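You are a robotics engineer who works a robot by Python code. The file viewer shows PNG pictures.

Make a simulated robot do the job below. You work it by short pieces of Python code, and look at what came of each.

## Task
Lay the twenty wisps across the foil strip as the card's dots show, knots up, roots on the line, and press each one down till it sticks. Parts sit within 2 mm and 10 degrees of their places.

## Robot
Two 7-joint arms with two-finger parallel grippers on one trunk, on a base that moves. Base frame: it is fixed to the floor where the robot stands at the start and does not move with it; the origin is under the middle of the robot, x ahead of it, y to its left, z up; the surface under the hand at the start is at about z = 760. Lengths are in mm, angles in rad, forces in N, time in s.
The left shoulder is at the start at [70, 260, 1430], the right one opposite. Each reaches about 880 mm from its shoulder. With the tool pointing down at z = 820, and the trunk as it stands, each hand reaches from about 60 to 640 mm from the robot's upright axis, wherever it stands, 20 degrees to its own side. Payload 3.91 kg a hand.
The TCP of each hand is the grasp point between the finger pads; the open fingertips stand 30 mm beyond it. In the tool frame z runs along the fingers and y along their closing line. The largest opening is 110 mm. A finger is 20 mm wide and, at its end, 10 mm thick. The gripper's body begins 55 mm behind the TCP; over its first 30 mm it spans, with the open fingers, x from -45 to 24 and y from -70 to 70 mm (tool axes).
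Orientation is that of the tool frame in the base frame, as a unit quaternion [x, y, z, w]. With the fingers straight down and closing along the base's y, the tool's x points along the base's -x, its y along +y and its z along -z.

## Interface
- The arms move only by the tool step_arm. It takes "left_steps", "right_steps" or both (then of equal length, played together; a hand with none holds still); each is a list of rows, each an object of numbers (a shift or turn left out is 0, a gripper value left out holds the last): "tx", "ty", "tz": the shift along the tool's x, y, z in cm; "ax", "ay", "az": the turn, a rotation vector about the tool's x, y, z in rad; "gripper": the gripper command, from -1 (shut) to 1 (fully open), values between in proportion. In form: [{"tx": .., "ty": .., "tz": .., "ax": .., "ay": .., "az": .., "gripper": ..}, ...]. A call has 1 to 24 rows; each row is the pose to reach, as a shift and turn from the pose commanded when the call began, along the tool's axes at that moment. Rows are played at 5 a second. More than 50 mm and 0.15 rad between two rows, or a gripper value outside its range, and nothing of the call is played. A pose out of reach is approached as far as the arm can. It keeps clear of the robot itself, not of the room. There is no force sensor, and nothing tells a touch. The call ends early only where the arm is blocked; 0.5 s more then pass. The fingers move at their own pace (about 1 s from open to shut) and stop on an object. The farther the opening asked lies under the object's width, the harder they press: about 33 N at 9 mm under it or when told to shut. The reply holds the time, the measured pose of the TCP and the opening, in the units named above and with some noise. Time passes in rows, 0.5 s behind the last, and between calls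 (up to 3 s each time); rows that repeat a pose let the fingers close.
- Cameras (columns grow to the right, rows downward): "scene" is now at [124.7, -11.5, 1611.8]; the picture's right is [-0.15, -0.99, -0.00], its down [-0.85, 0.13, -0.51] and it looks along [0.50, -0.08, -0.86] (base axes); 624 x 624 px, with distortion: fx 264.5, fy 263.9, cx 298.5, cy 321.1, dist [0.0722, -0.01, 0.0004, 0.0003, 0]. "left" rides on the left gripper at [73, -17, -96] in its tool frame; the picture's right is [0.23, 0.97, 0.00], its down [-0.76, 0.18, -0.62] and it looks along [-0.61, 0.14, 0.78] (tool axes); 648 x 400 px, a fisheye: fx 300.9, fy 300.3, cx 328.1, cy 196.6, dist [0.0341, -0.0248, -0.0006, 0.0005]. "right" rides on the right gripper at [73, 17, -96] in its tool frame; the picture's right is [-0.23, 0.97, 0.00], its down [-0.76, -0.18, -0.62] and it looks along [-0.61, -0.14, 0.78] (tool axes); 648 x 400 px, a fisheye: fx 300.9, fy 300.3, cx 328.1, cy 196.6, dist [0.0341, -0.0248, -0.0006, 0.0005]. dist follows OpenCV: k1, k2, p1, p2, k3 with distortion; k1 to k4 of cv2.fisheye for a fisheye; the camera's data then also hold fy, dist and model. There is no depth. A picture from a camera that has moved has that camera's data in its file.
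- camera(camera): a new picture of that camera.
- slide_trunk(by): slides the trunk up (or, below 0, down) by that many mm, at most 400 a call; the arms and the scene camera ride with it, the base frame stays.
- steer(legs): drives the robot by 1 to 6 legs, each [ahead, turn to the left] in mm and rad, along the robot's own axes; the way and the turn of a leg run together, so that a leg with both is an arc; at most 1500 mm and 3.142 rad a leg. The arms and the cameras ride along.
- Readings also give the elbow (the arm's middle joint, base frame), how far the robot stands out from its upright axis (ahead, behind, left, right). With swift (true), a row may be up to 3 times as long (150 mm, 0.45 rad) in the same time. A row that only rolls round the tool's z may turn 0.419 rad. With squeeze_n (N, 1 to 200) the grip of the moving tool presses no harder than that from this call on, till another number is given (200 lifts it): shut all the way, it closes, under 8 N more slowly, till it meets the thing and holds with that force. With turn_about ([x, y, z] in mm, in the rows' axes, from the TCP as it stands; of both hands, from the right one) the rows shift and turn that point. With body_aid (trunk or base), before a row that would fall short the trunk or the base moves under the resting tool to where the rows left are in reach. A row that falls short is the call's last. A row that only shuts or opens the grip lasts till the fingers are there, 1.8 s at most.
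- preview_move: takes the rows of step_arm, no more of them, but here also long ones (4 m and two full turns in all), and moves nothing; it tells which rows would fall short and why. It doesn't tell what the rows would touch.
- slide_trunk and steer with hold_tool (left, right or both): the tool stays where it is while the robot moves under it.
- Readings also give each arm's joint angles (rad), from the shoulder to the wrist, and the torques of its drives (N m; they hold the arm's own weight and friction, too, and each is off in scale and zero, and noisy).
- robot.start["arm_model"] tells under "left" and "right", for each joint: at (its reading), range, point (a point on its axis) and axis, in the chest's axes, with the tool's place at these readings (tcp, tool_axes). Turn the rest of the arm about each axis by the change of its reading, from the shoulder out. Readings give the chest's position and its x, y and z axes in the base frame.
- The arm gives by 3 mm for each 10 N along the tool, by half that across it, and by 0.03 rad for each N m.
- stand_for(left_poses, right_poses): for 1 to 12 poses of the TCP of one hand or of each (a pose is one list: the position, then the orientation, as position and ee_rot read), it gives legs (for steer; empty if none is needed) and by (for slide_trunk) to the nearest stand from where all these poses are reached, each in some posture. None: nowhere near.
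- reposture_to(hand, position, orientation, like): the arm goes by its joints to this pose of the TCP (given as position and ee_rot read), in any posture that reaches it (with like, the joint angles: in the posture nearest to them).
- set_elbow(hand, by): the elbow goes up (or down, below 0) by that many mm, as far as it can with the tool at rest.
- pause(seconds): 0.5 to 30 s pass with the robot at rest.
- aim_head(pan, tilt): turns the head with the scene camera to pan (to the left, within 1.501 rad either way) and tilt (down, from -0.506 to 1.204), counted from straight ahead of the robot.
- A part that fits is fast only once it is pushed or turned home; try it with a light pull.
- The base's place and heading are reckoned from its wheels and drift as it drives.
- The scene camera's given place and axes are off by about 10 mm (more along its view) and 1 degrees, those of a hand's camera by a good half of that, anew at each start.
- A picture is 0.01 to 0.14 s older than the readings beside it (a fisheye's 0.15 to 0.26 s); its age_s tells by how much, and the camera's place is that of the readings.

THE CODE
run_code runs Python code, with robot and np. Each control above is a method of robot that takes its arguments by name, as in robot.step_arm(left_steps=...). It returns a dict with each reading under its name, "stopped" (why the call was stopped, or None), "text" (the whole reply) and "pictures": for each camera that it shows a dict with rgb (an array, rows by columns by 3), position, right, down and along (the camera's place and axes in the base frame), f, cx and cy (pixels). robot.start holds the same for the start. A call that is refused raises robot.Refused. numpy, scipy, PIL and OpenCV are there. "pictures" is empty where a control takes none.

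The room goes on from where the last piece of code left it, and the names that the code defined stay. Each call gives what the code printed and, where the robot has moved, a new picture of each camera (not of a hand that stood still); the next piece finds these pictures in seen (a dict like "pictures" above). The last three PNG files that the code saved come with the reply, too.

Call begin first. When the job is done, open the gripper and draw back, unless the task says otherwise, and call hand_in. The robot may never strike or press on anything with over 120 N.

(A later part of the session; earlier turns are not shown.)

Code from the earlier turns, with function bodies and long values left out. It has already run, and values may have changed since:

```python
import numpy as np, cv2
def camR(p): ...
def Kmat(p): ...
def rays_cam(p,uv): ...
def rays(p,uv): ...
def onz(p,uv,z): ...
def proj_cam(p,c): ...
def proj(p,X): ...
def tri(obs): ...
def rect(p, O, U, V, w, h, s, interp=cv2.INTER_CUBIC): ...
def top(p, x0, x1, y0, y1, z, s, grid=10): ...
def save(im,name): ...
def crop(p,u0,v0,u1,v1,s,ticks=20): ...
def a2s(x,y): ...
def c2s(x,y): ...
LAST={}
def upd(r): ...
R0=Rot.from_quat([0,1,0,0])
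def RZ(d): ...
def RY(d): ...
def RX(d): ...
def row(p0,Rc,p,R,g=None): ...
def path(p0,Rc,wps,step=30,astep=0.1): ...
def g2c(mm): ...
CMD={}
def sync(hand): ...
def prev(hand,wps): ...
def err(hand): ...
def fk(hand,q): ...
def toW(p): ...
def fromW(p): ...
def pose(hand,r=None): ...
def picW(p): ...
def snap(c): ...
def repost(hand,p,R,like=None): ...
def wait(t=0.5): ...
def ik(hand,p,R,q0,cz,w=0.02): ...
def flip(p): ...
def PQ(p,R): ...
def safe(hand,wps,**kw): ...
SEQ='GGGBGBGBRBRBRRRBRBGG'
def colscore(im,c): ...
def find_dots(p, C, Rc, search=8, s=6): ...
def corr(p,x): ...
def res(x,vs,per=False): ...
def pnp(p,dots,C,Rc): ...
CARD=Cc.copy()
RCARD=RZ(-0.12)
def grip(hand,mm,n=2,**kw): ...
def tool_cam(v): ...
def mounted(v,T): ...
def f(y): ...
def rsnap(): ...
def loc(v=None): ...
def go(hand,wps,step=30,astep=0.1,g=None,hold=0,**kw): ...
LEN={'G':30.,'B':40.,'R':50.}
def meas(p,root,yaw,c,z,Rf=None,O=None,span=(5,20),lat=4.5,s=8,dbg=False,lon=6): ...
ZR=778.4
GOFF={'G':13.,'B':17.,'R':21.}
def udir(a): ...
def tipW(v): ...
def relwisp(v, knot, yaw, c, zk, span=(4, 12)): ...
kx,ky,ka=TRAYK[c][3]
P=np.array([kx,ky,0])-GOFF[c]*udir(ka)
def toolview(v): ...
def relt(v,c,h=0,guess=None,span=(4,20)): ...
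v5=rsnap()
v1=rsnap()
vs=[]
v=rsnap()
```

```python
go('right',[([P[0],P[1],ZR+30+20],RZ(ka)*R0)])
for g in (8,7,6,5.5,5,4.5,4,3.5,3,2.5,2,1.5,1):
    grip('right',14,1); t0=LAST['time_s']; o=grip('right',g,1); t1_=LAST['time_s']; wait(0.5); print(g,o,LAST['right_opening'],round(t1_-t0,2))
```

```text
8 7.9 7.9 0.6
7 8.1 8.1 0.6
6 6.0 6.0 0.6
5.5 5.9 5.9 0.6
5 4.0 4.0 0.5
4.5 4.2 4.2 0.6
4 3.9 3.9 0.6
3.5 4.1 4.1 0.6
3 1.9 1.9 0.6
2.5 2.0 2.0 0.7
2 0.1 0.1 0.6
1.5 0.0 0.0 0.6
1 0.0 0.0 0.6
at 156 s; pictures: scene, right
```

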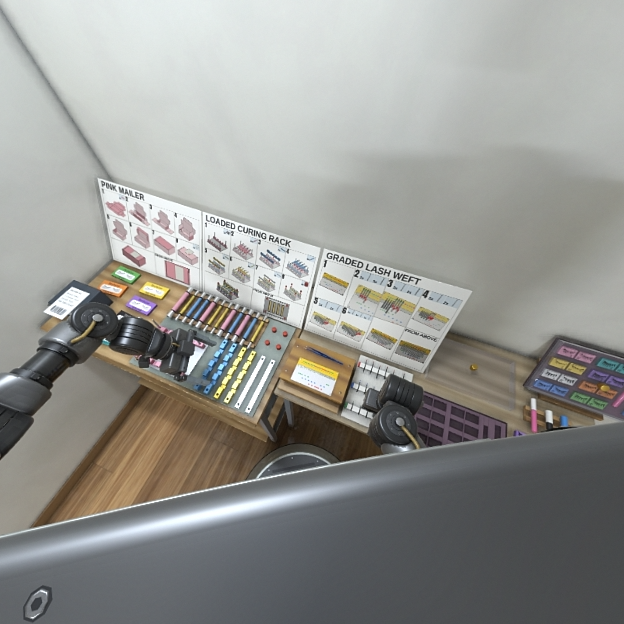

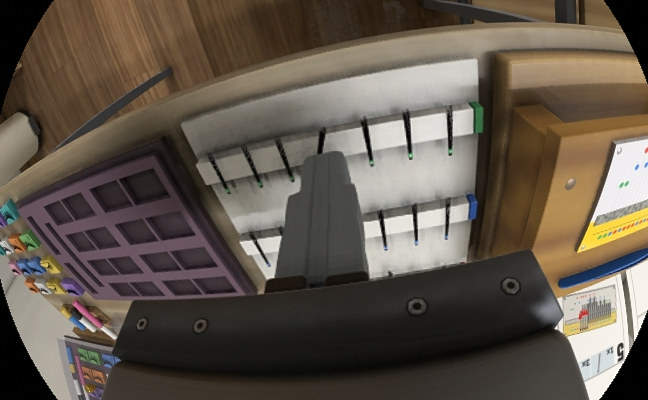

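```python
def approach(c,k,g=14,zt=-2.0,goff=None):
    kx,ky,ka=k; goff=GOFF[c] if goff is None else goff
    P=np.array([kx,ky,0])-goff*udir(ka); R=RZ(ka)*R0
    if CMD['right'][0][2]<ZR+30+12 and np.linalg.norm(CMD['right'][0][:2]-P[:2])>3: raise RuntimeError('too low')
    go('right',[([P[0],P[1],ZR+30+14],R)],g=g)
    go('right',[([P[0],P[1],ZR+30+3],R)],hold=1)
    for it in range(3):
        v=rsnap(); m=relt(v,c,h=3.6,guess=(goff,0,0))
        if m is None: raise RuntimeError('wisp not seen')
        d=m['knot']-[goff,0]; dy=m['yaw']
        lat=d[1]-goff*np.tan(np.radians(dy))
        print('  hover',m['knot'].round(2),round(dy,2),round(lat,2))
        if abs(d[0])<1.0 and abs(lat)<0.5 and abs(dy)<0.8: break
        P=P+RZ(ka).apply([d[0],lat,0]); ka=ka+dy; R=RZ(ka)*R0
        go('right',[([P[0],P[1],ZR+30+3],R)],hold=1)
    tq0=np.array(LAST['right_joint torques'])
    go('right',[([P[0],P[1],ZR+30+zt],R)],hold=1)
    v=rsnap(); m=relt(v,c,guess=(goff,0,0))
    print('  down',None if m is None else (m['knot'].round(2),m['end'].round(2),round(m['yaw'],2)),'dtq',(np.array(LAST['right_joint torques'])-tq0).round(1))
    return v,m
v,m=approach('G',(366.0,-95.6,-21.5),g=12)
print(grip('right',2.7,2)); v1=rsnap(); print(LAST['right_joint torques'])
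save(np.hstack([crop(flip(q),280,190,370,290,9,0) for q in (v,v1)]),'a.png')
```

```text
hover [14.65 -0.7 ] 0.13 -0.73
  hover [14.08 -0.03] -0.21 0.01
  hover [13.07  0.94] 0.15 0.9
  down (array([9.84, 0.63]), array([12.84,  0.65]), np.float64(0.3)) dtq [-1.1 -2.9 -0.6 -1.5 -0.4 -0.3 -0.1]
2.9
[-0.73, -2.48, 1.85, 5.29, -0.05, 0.13, 0.37]
at 161 s; pictures: scene, right, a.png
```

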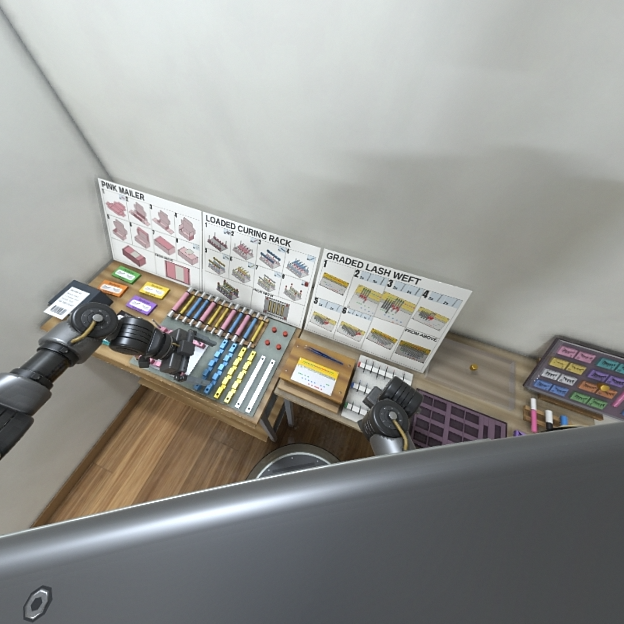

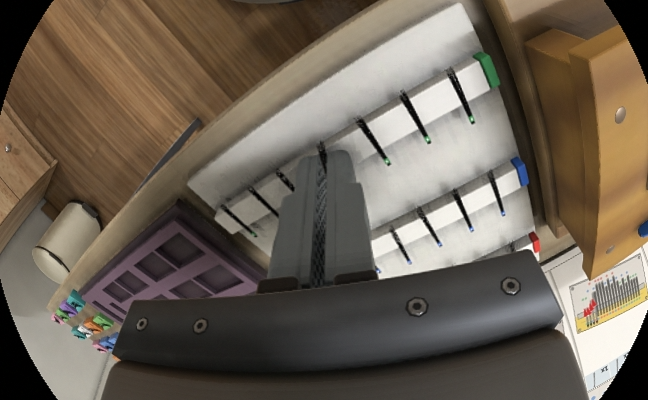

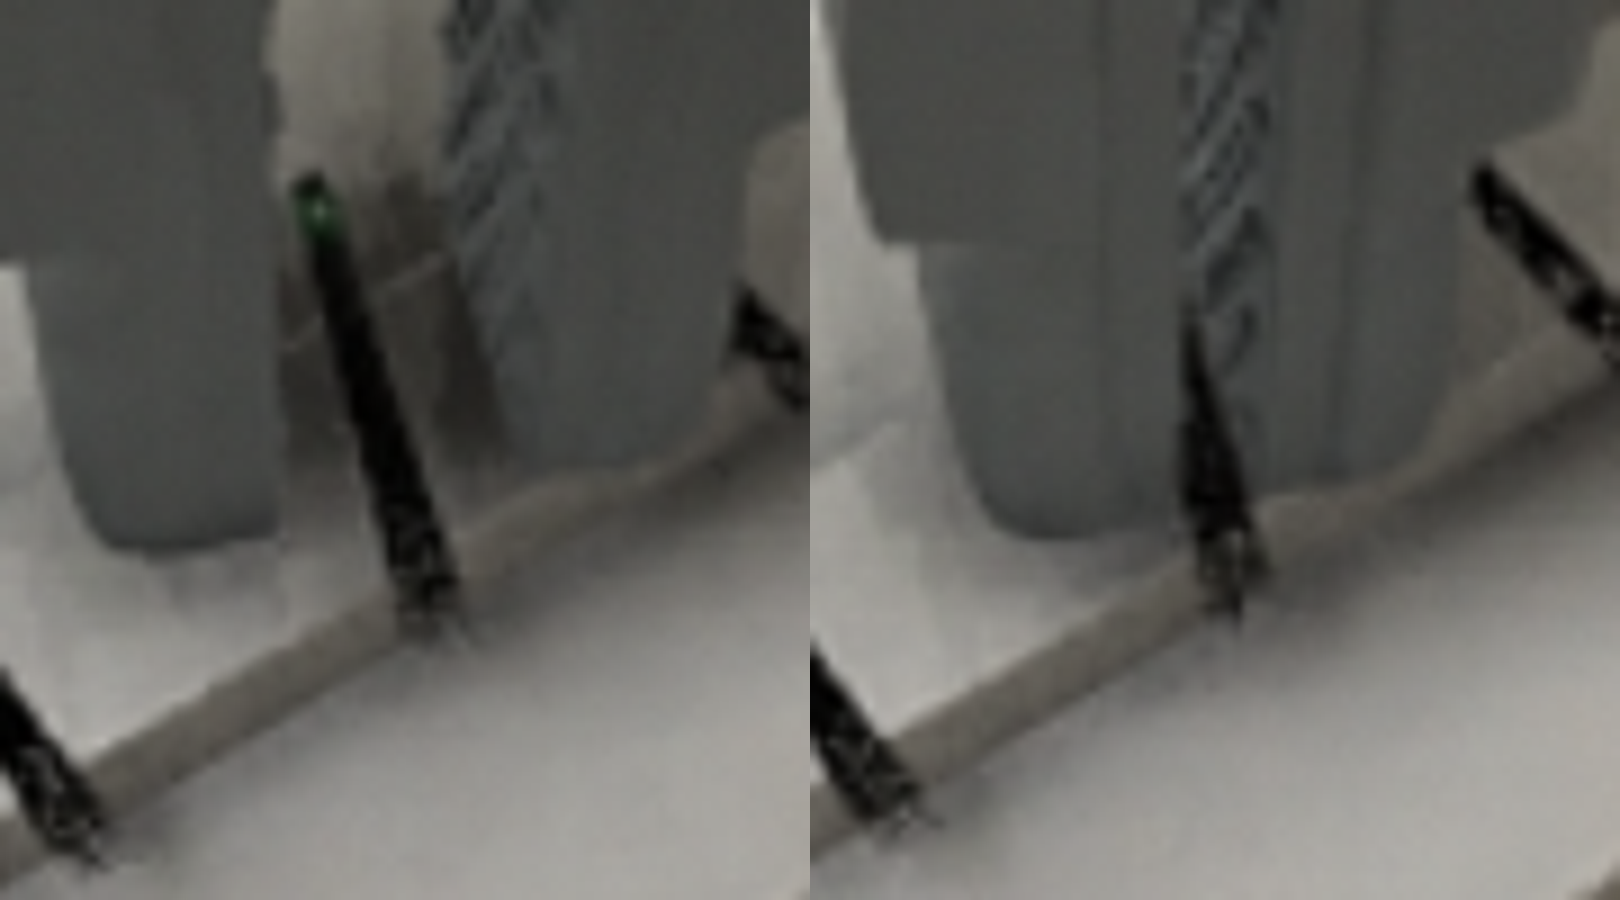

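```python
print(CMD['right'][0],pose('right')[0])
vs=[]
p,R=CMD['right']
for z in (1,4,10):
    go('right',[([p[0],p[1],ZR+30+z],R)],hold=1); v=rsnap(); vs.append(v); print(z,LAST['right_opening'],err('right'),LAST['right_joint torques'])
save(np.hstack([crop(flip(v),290,205,360,285,9,0) for v in vs]),'a.png')
```

```text
[356.58536768 -91.69354946 806.4       ] [354.31709234 -91.4416102  807.4       ]
1 3.1 (array([-2.4 ,  0.91, -1.2 ]), array([-0.14, -0.07, -0.16])) [-0.77, -1.39, 1.46, 7.13, 0.17, -0.1, 0.47]
4 3.1 (array([-1.52, -0.05,  0.2 ]), array([-0.18, -0.18, -0.16])) [-0.02, -1.89, 1.83, 6.88, 0.03, -0.03, 0.43]
10 3.2 (array([-0.31, -0.17, -1.1 ]), array([-0.18, -0.18, -0.16])) [-0.54, -1.43, 1.82, 7.04, 0.07, -0.14, 0.42]
at 166 s; pictures: scene, right, a.png
```

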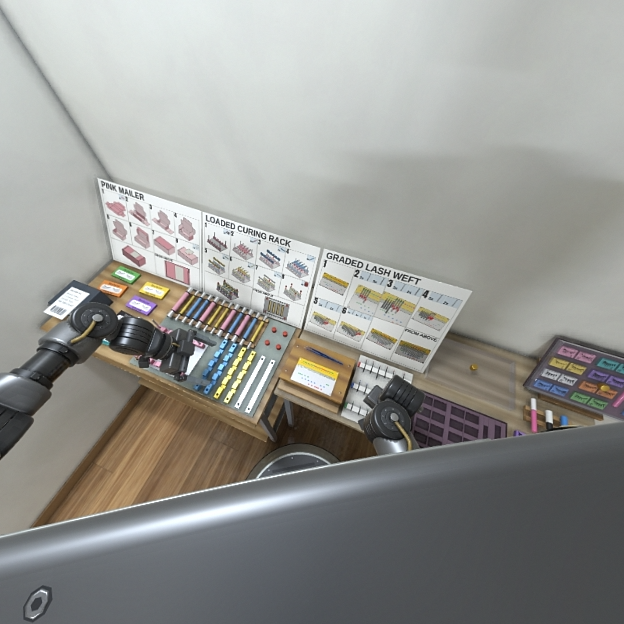

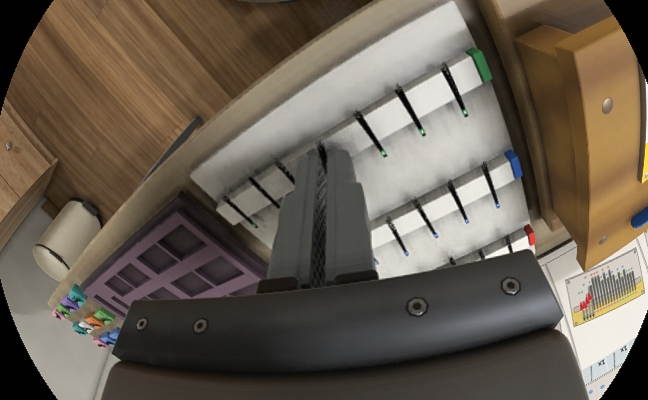

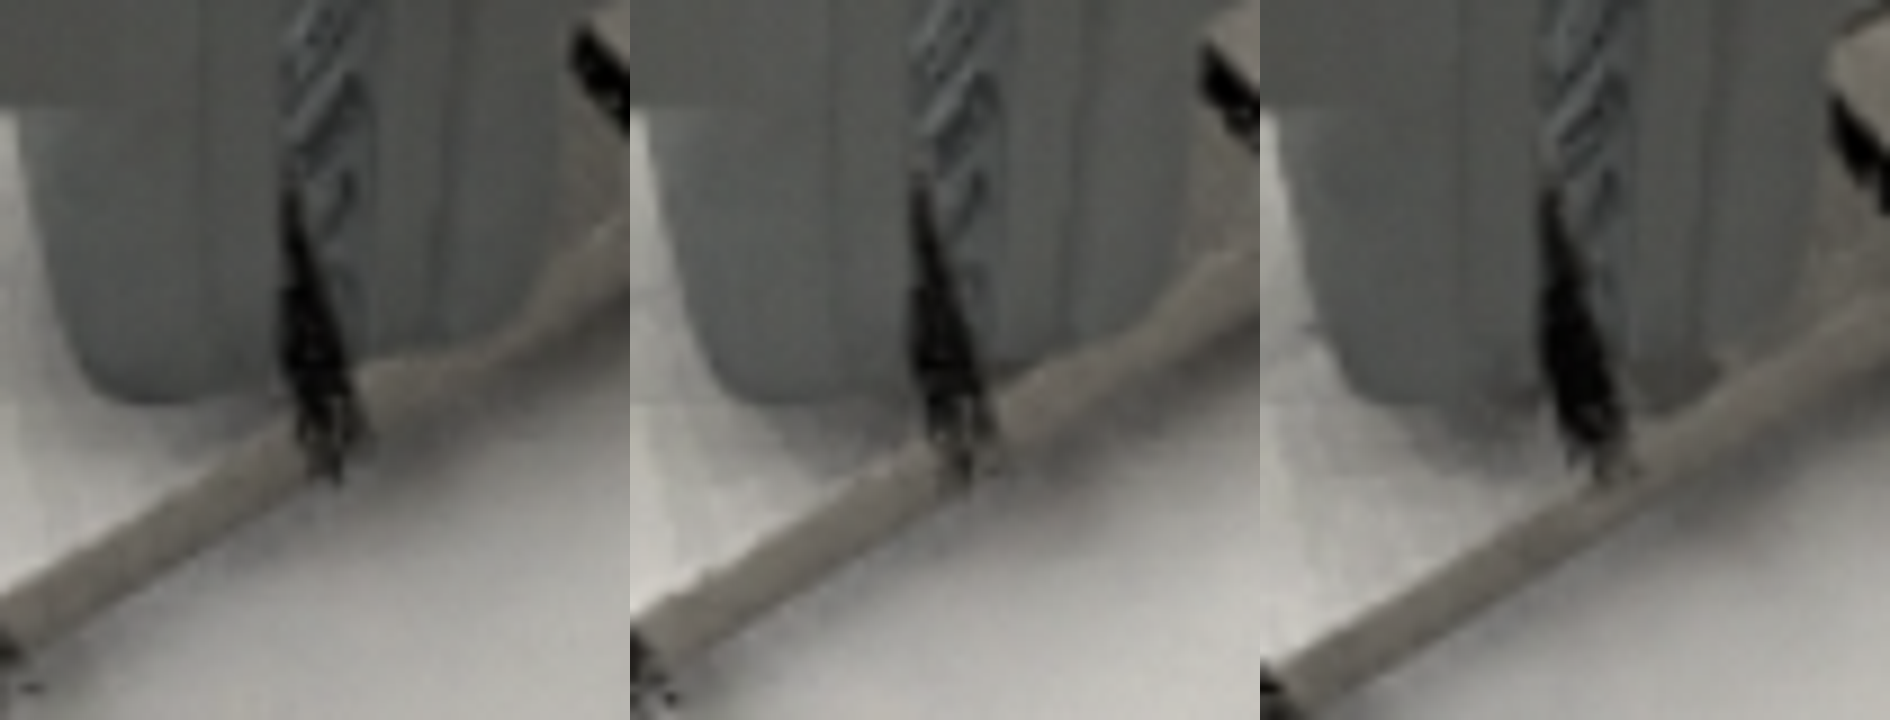

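```python
vs=[]
for i in range(3):
    wait(0.7); v=rsnap(); vs.append(v); print(LAST['right_opening'])
save(np.hstack([crop(flip(v),305,215,345,270,15,0) for v in vs]),'a.png')
```

```text
3.2
3.2
3.2
at 168 s; pictures: scene, a.png
```

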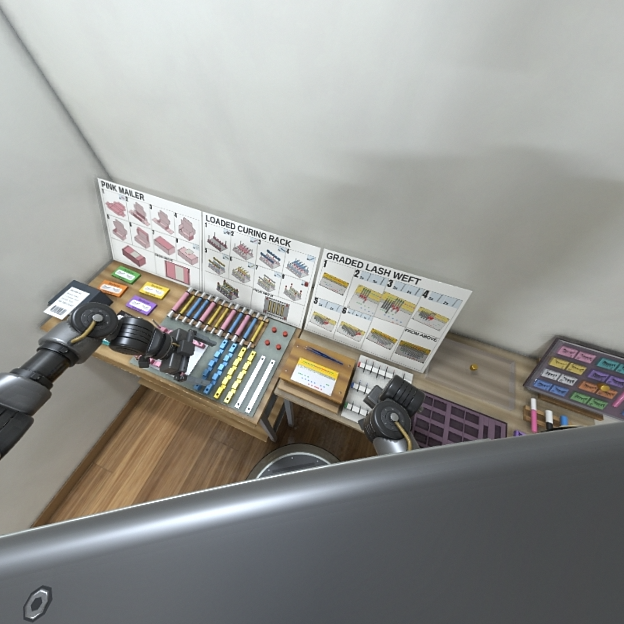

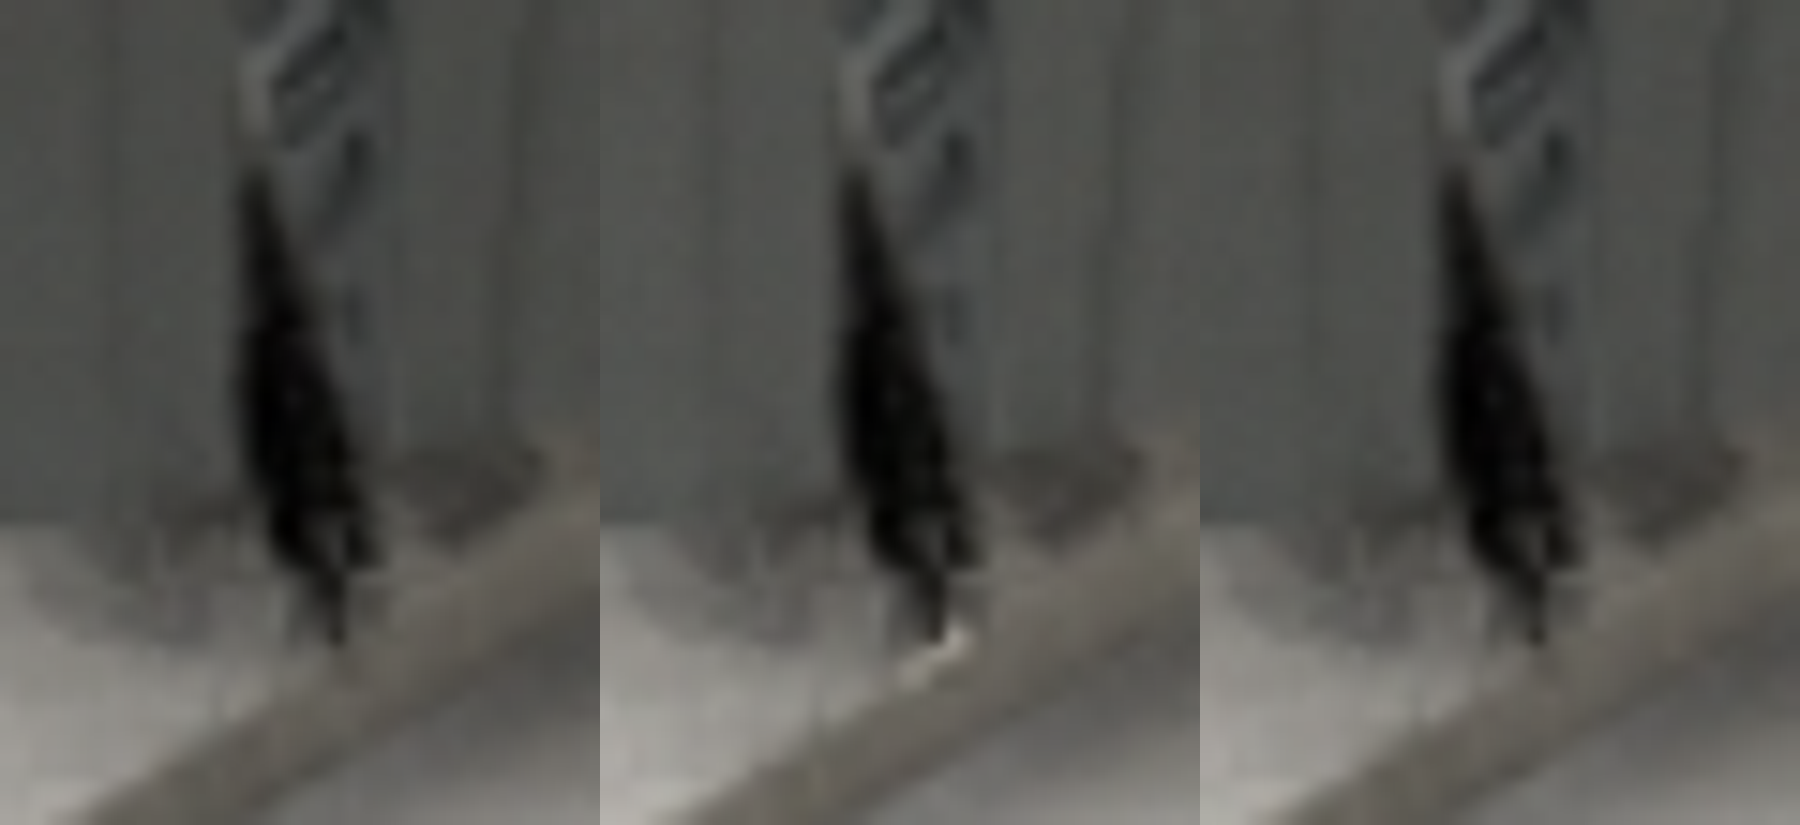

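```python
RP=RZ(-0.12)*R0
def cardW(u,v,h): return CARD+RCARD.apply([u,v,h])+[0,0,30]
def vpos(i): return (9.5-i)*5
def servo(u,v_,h,tol=(0.4,0.3,0.6),n=6,verbose=True,yaw=0.0,gain=1.0):
    for it in range(n+1):
        tip,ang,v=loc(); d=np.array([u,v_,h])-tip
        if verbose: print('  tip',tip.round(2),ang.round(2),v['nd'],round(v['e'],2))
        assert v['nd']>=12 and v['e']<0.3
        if (np.all(np.abs(d)<tol) and abs(ang[2]-yaw)<0.6) or it==n: break
        d=np.where(np.abs(d)<np.array(tol)*0.6,0,d)*gain
        p,R=CMD['right']
        go('right',[(p+RCARD.apply(d),(RZ(yaw-ang[2]) if abs(ang[2]-yaw)>0.4 else RZ(0))*R)],hold=1)
    return tip,ang,v
p,R=CMD['right']
T=cardW(-12.8,vpos(0),0)
r=safe('right',[([p[0],p[1],885],RP),([T[0],T[1],885],RP),(T+[0,0,8],RP)],hold=1)
print(LAST['right_opening'],LAST['right_joint angles'],err('right'))
tip,ang,v=servo(-12.8,vpos(0),4)
save(crop(flip(v),250,170,400,290,9,0),'a.png')
```

```text
3.2 [0.182, -0.059, -0.684, 1.475, 0.681, -1.679, 0.572] (array([-0.44,  0.11, -0.21]), array([-0.11,  0.02, -0.22]))
  tip [-12.63  48.91   9.  ] [-0.09  0.18 -0.34] 32 0.04
  tip [-12.86  46.51   3.75] [ 0.05  0.07 -0.3 ] 32 0.06
  tip [-12.85  46.68   3.51] [ 0.08  0.01 -0.27] 33 0.04
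  tip [-13.12  47.85   3.45] [ 0.1   0.04 -0.28] 33 0.05
  tip [-12.15  48.56   3.29] [ 0.1   0.02 -0.27] 32 0.05
  tip [-12.63  47.58   4.2 ] [ 0.12  0.06 -0.3 ] 31 0.04
at 174 s; pictures: scene, right, a.png
```

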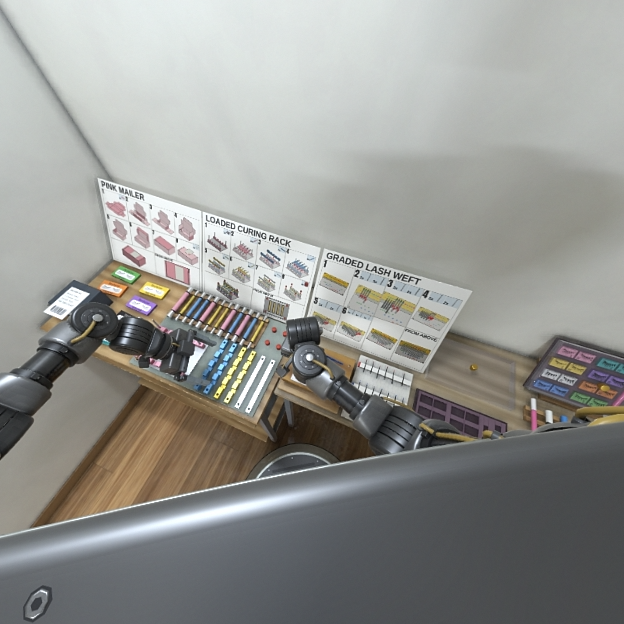

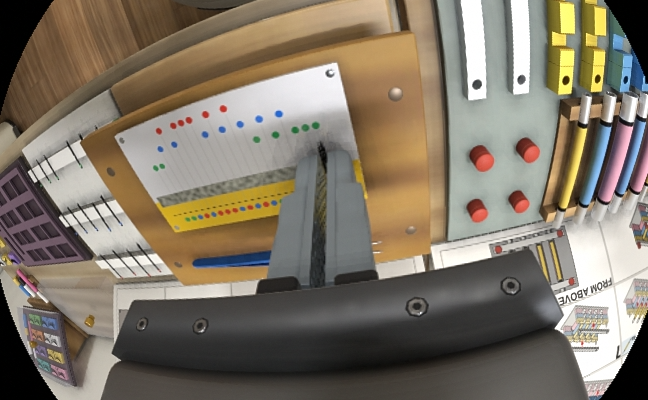

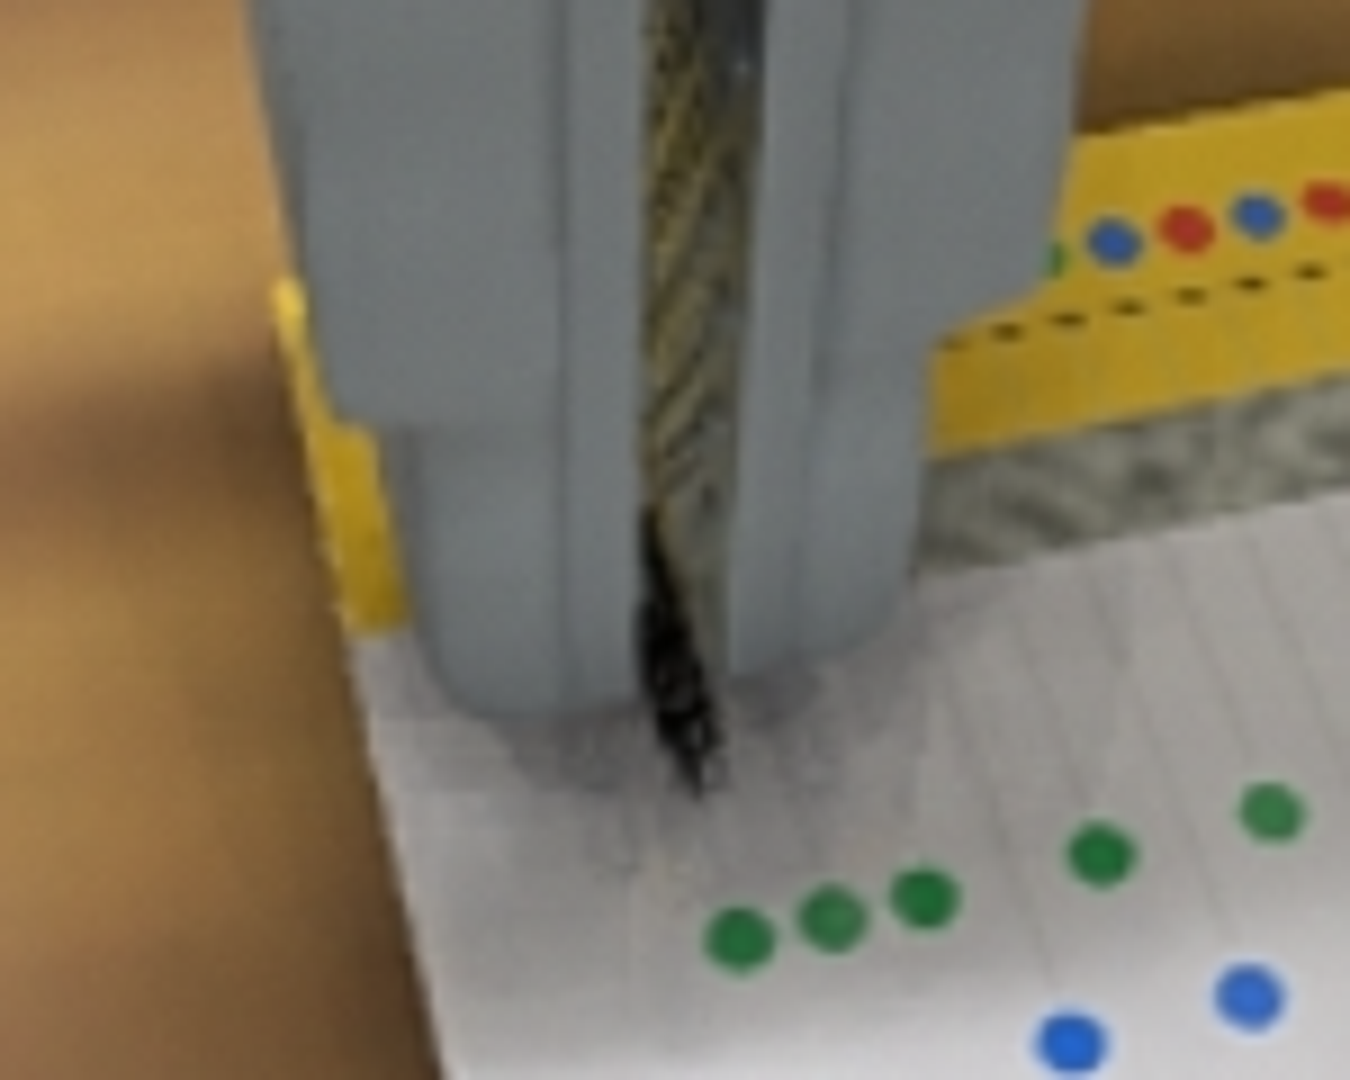

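```python
for dz in (2,1,1,0.7):
    p,R=CMD['right']; tip,ang,v=loc()
    d=np.array([-12.8,vpos(0),0])-tip; d[2]=-dz
    d[:2]=np.where(abs(d[:2])<0.3,0,d[:2]*0.6)
    go('right',[(p+RCARD.apply(d),R)],hold=1)
    tip,ang,v=loc(); print(CMD['right'][0].round(2),tip.round(2),ang.round(2),LAST['right_opening'],LAST['right_joint torques'])
save(crop(flip(v),250,170,400,290,9,0),'a.png')
```

```text
[394.33 163.31 866.16] [-13.02  46.39   4.73] [ 0.1   0.01 -0.27] 3.2 [8.91, -6.87, 2.81, 7.12, 0.08, 0.06, 0.4]
[394.33 163.96 865.16] [-13.14  46.58   2.77] [ 0.1   0.03 -0.28] 3.2 [9.03, -7.0, 3.13, 7.2, 0.06, 0.04, 0.41]
[394.53 164.51 864.16] [-12.65  47.97   0.5 ] [ 0.11  0.05 -0.27] 3.2 [8.89, -6.43, 2.56, 7.63, 0.18, -0.1, 0.5]
[394.53 164.23 863.46] [-12.92  48.     0.89] [ 0.12  0.06 -0.3 ] 3.2 [9.0, -6.56, 2.67, 7.46, 0.1, -0.02, 0.4]
at 177 s; pictures: scene, right, a.png
```

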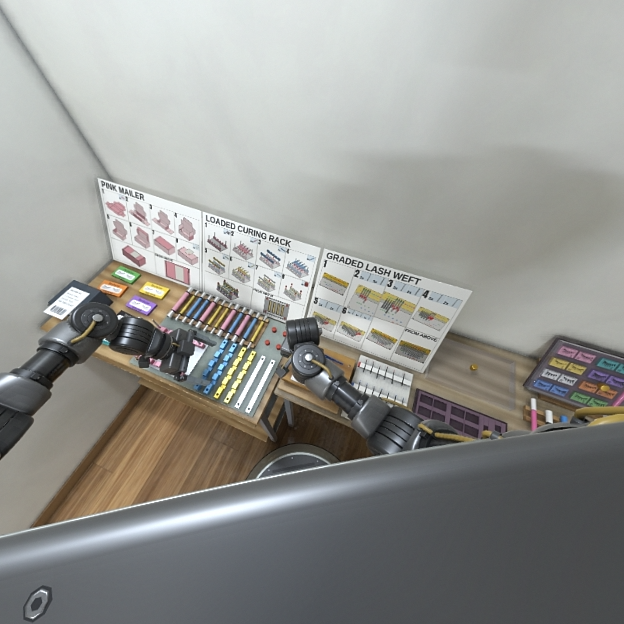

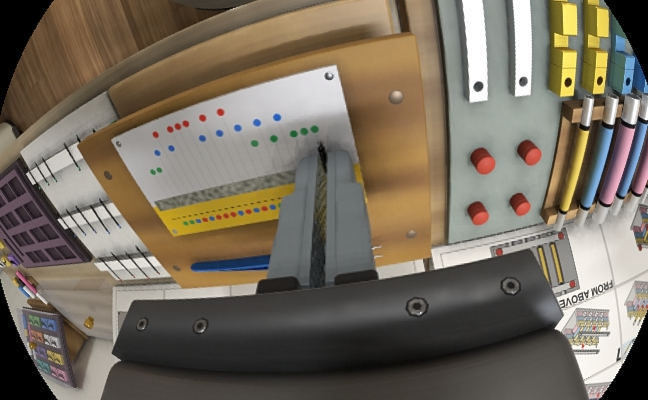

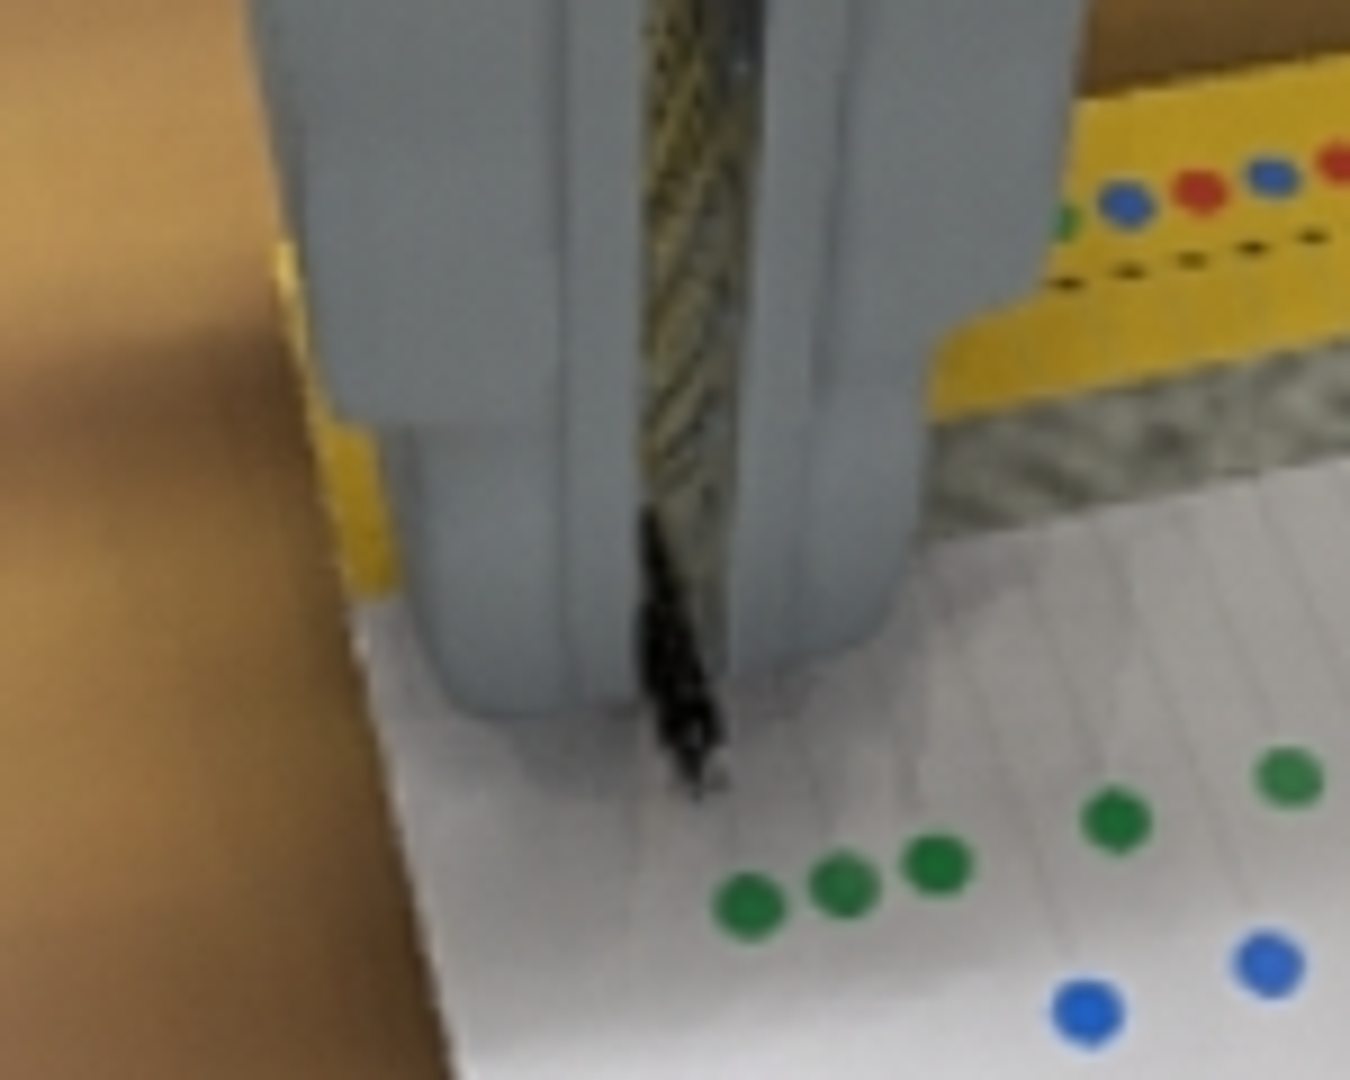

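```python
tip,ang,v=servo(-12.8,vpos(0),0.5,tol=(0.5,0.35,0.6),gain=0.5,n=5)
print(LAST['right_joint torques'])
if abs(tip[1]-47.5)<0.6 and tip[2]<1.5:
    print(grip('right',14,1))
    tip,ang,v=loc(); print(tip.round(2),LAST['right_joint torques'])
    def oncard(v,i,z=1.3,span=(4,20),dbg=False,guess=None):
        c,R=v['card']; g=guess or (0,vpos(i),0)
        return meas(v,g[:2],g[2],SEQ[i],z,Rf=R,O=c,span=span,lat=2.4,dbg=dbg,lon=3.0)
    print(oncard(v,0))
    save(crop(flip(v),250,170,400,290,9,0),'a.png')
```

```text
tip [-12.92  48.     0.89] [ 0.12  0.06 -0.3 ] 32 0.04
  tip [-12.85  47.89   0.76] [ 0.1   0.04 -0.29] 33 0.05
  tip [-12.59  47.56   0.5 ] [ 0.18  0.06 -0.27] 33 0.04
[8.09, -5.34, 2.77, 6.31, 0.16, -0.19, 0.41]
14.0
[-12.53  47.43   0.53] [8.27, -6.34, 2.03, 7.44, 0.15, 0.08, 0.5]
None
at 178 s; pictures: scene, right, a.png
```

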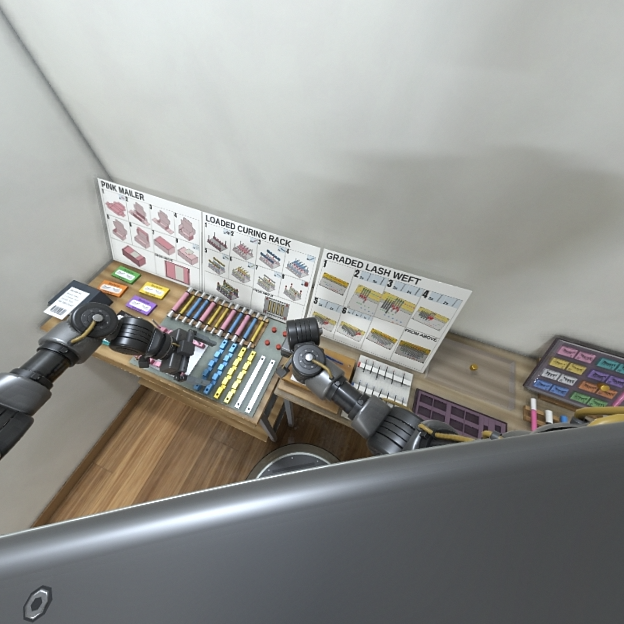

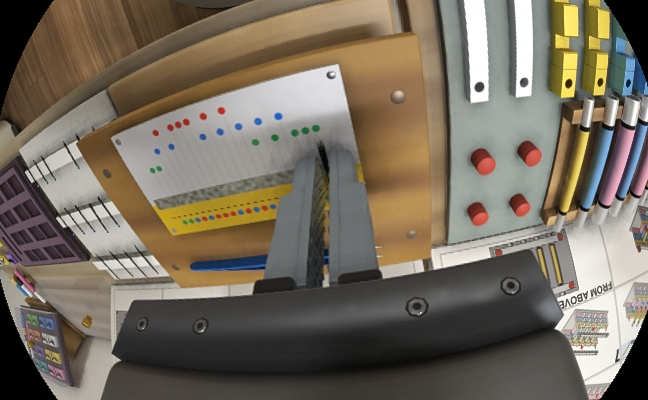

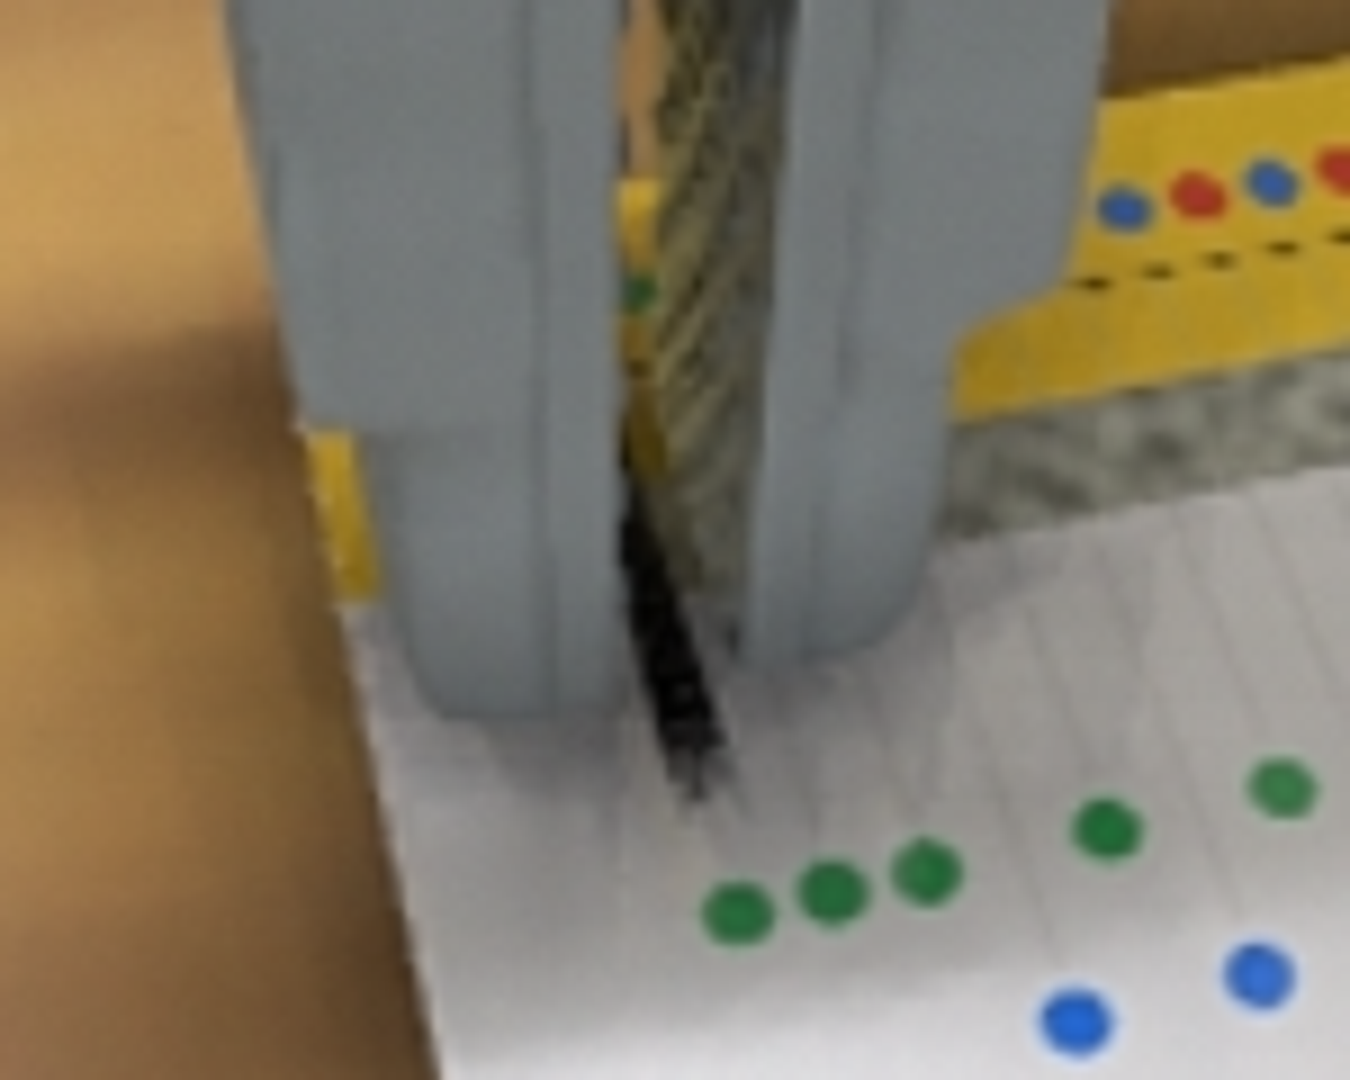

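```python
p,R=CMD['right']
go('right',[(p+[0,0,8],R)]); grip('right',40,2)
tip,ang,v=loc(); print(tip.round(2)); print(oncard(v,0))
def cardtop(v,z=1.3,u0=-62,u1=12,v0=-58,v1=58,s=10,marks=True):
    c,R=v['card']; im=rect(v,c+R.apply([u1,v1,z]),R.apply([0,-1,0]),R.apply([-1,0,0]),v1-v0,u1-u0,s)
    if marks:
        for i in range(20):
            for uu in (0,-LEN[SEQ[i]]):
                cv2.drawMarker(im,(int((v1-vpos(i))*s),int((u1-uu)*s)),(255,0,255),cv2.MARKER_CROSS,8,1)
    return im
save(cardtop(v,u0=-42,v0=20,s=20),'a.png')
```

```text
[-12.95  47.46   8.09]
{'knot': array([-0.95094272, 48.0097773 ]), 'end': array([ 1.99856181, 48.06384206]), 'yaw': np.float64(1.0501207233517638), 'width': np.float64(2.244729518890381), 'pk': np.float32(34.893486), 'n': 33, 'koff': np.float64(-0.08712669206456185)}
at 180 s; pictures: scene, right, a.png
```

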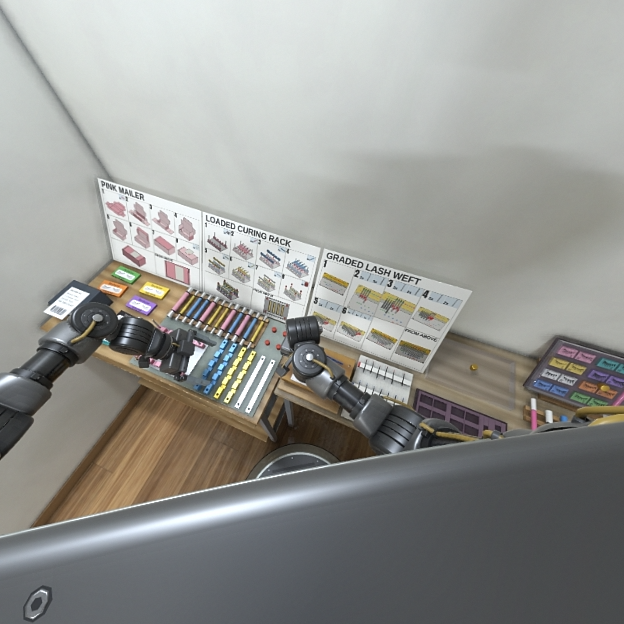

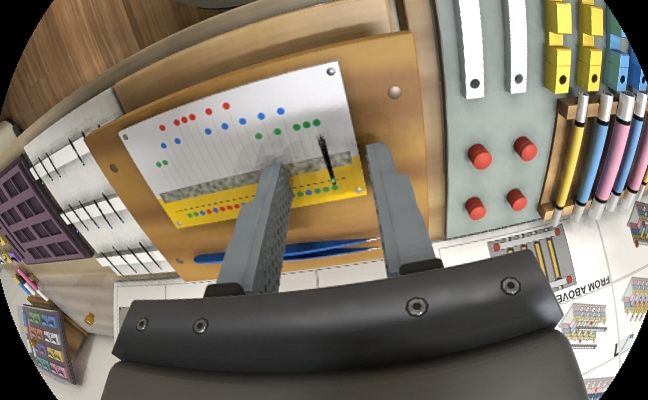

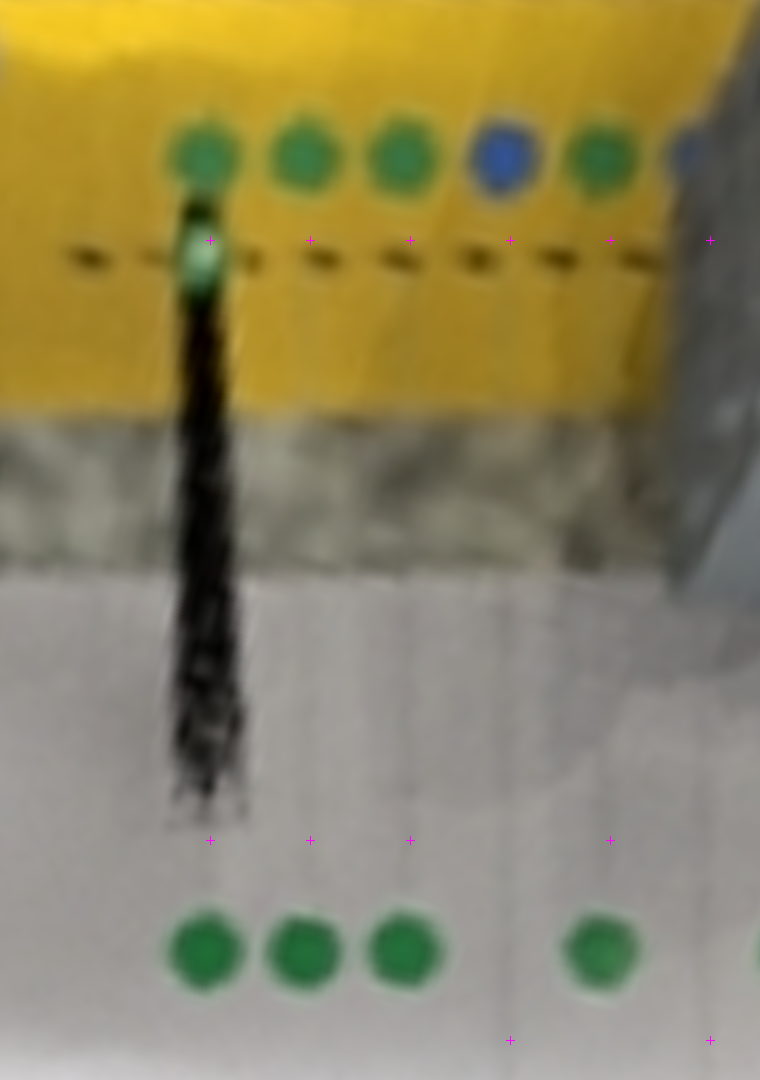

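```python
obsK=[(v,oncard(v,0))]
T=cardW(-12,40,0)
for p,R in [(T+[0,0,22],RZ(60)*R0),(T+[0,0,22],RZ(-55)*R0),(T+[-5,0,22],RY(-25)*R0),(T+[30,-10,22],RY(12)*R0)]:
    r=safe('right',[(p,R)],g=70,hold=2)
    if r is None: continue
    tip,ang,v=loc(); m=oncard(v,0,guess=(1.5,47.8,0)); print(tip.round(1),v['nd'],round(v['e'],2),m)
    obsK.append((v,m))
def incard(v):
    c,R=v['card']; q=dict(v); q['position']=R.inv().apply(v['position']-c)
    for k in('right','down','along'): q[k]=R.inv().apply(v[k])
    return q
for key in('knot','end'):
    ob=[(incard(v),proj(incard(v),np.r_[m[key],1.3])[0]) for v,m in obsK if m]
    print(key,tri(ob))
save(np.hstack([cardtop(v,z=0,u0=-42,v0=38,s=18) for v,m in obsK]),'a.png')
```

```text
[-11.5  40.2  22.3] 36 0.05 {'knot': array([-0.95101612, 47.55144995]), 'end': array([ 1.99885677, 47.57883548]), 'yaw': np.float64(0.5318976607385555), 'width': np.float64(2.5340890884399414), 'pk': np.float32(35.472485), 'n': 33, 'koff': np.float64(0.07694455231284941)}
[-12.   40.6  21.2] 25 0.07 {'knot': array([-1.01945993, 48.11862909]), 'end': array([ 1.98003774, 48.17352655]), 'yaw': np.float64(1.048522736527465), 'width': np.float64(2.350149154663086), 'pk': np.float32(36.37049), 'n': 33, 'koff': np.float64(-0.04989342858118495)}
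[-4.5 40.2 25. ] 36 0.05 {'knot': array([ 3.18397522, 47.9868808 ]), 'end': array([ 4.98385691, 48.00842248]), 'yaw': np.float64(0.6857051826736497), 'width': np.float64(2.1445703506469727), 'pk': np.float32(69.648056), 'n': 26, 'koff': np.float64(-0.28632651291062383)}
[12.2 30.7 22.8] 26 0.04 {'knot': array([-0.73469553, 47.86354763]), 'end': array([ 2.01503066, 47.90235305]), 'yaw': np.float64(0.8085311718342019), 'width': np.float64(2.285360813140869), 'pk': np.float32(50.832245), 'n': 32, 'koff': np.float64(0.05375309810609005)}
knot (array([-1.09238619, 48.02173515,  2.68038644]), [1.2677395009964427, 1.791579586395406, 1.298076027207411, 2.9154265782056483, 0.25979073603585073])
end (array([ 1.90202546, 48.02496979,  2.20525004]), [0.8569302639999317, 1.3678781786800445, 0.9680098179740205, 2.1584975558860604, 0.2891990558291672])
at 192 s; pictures: scene, right, a.png
```

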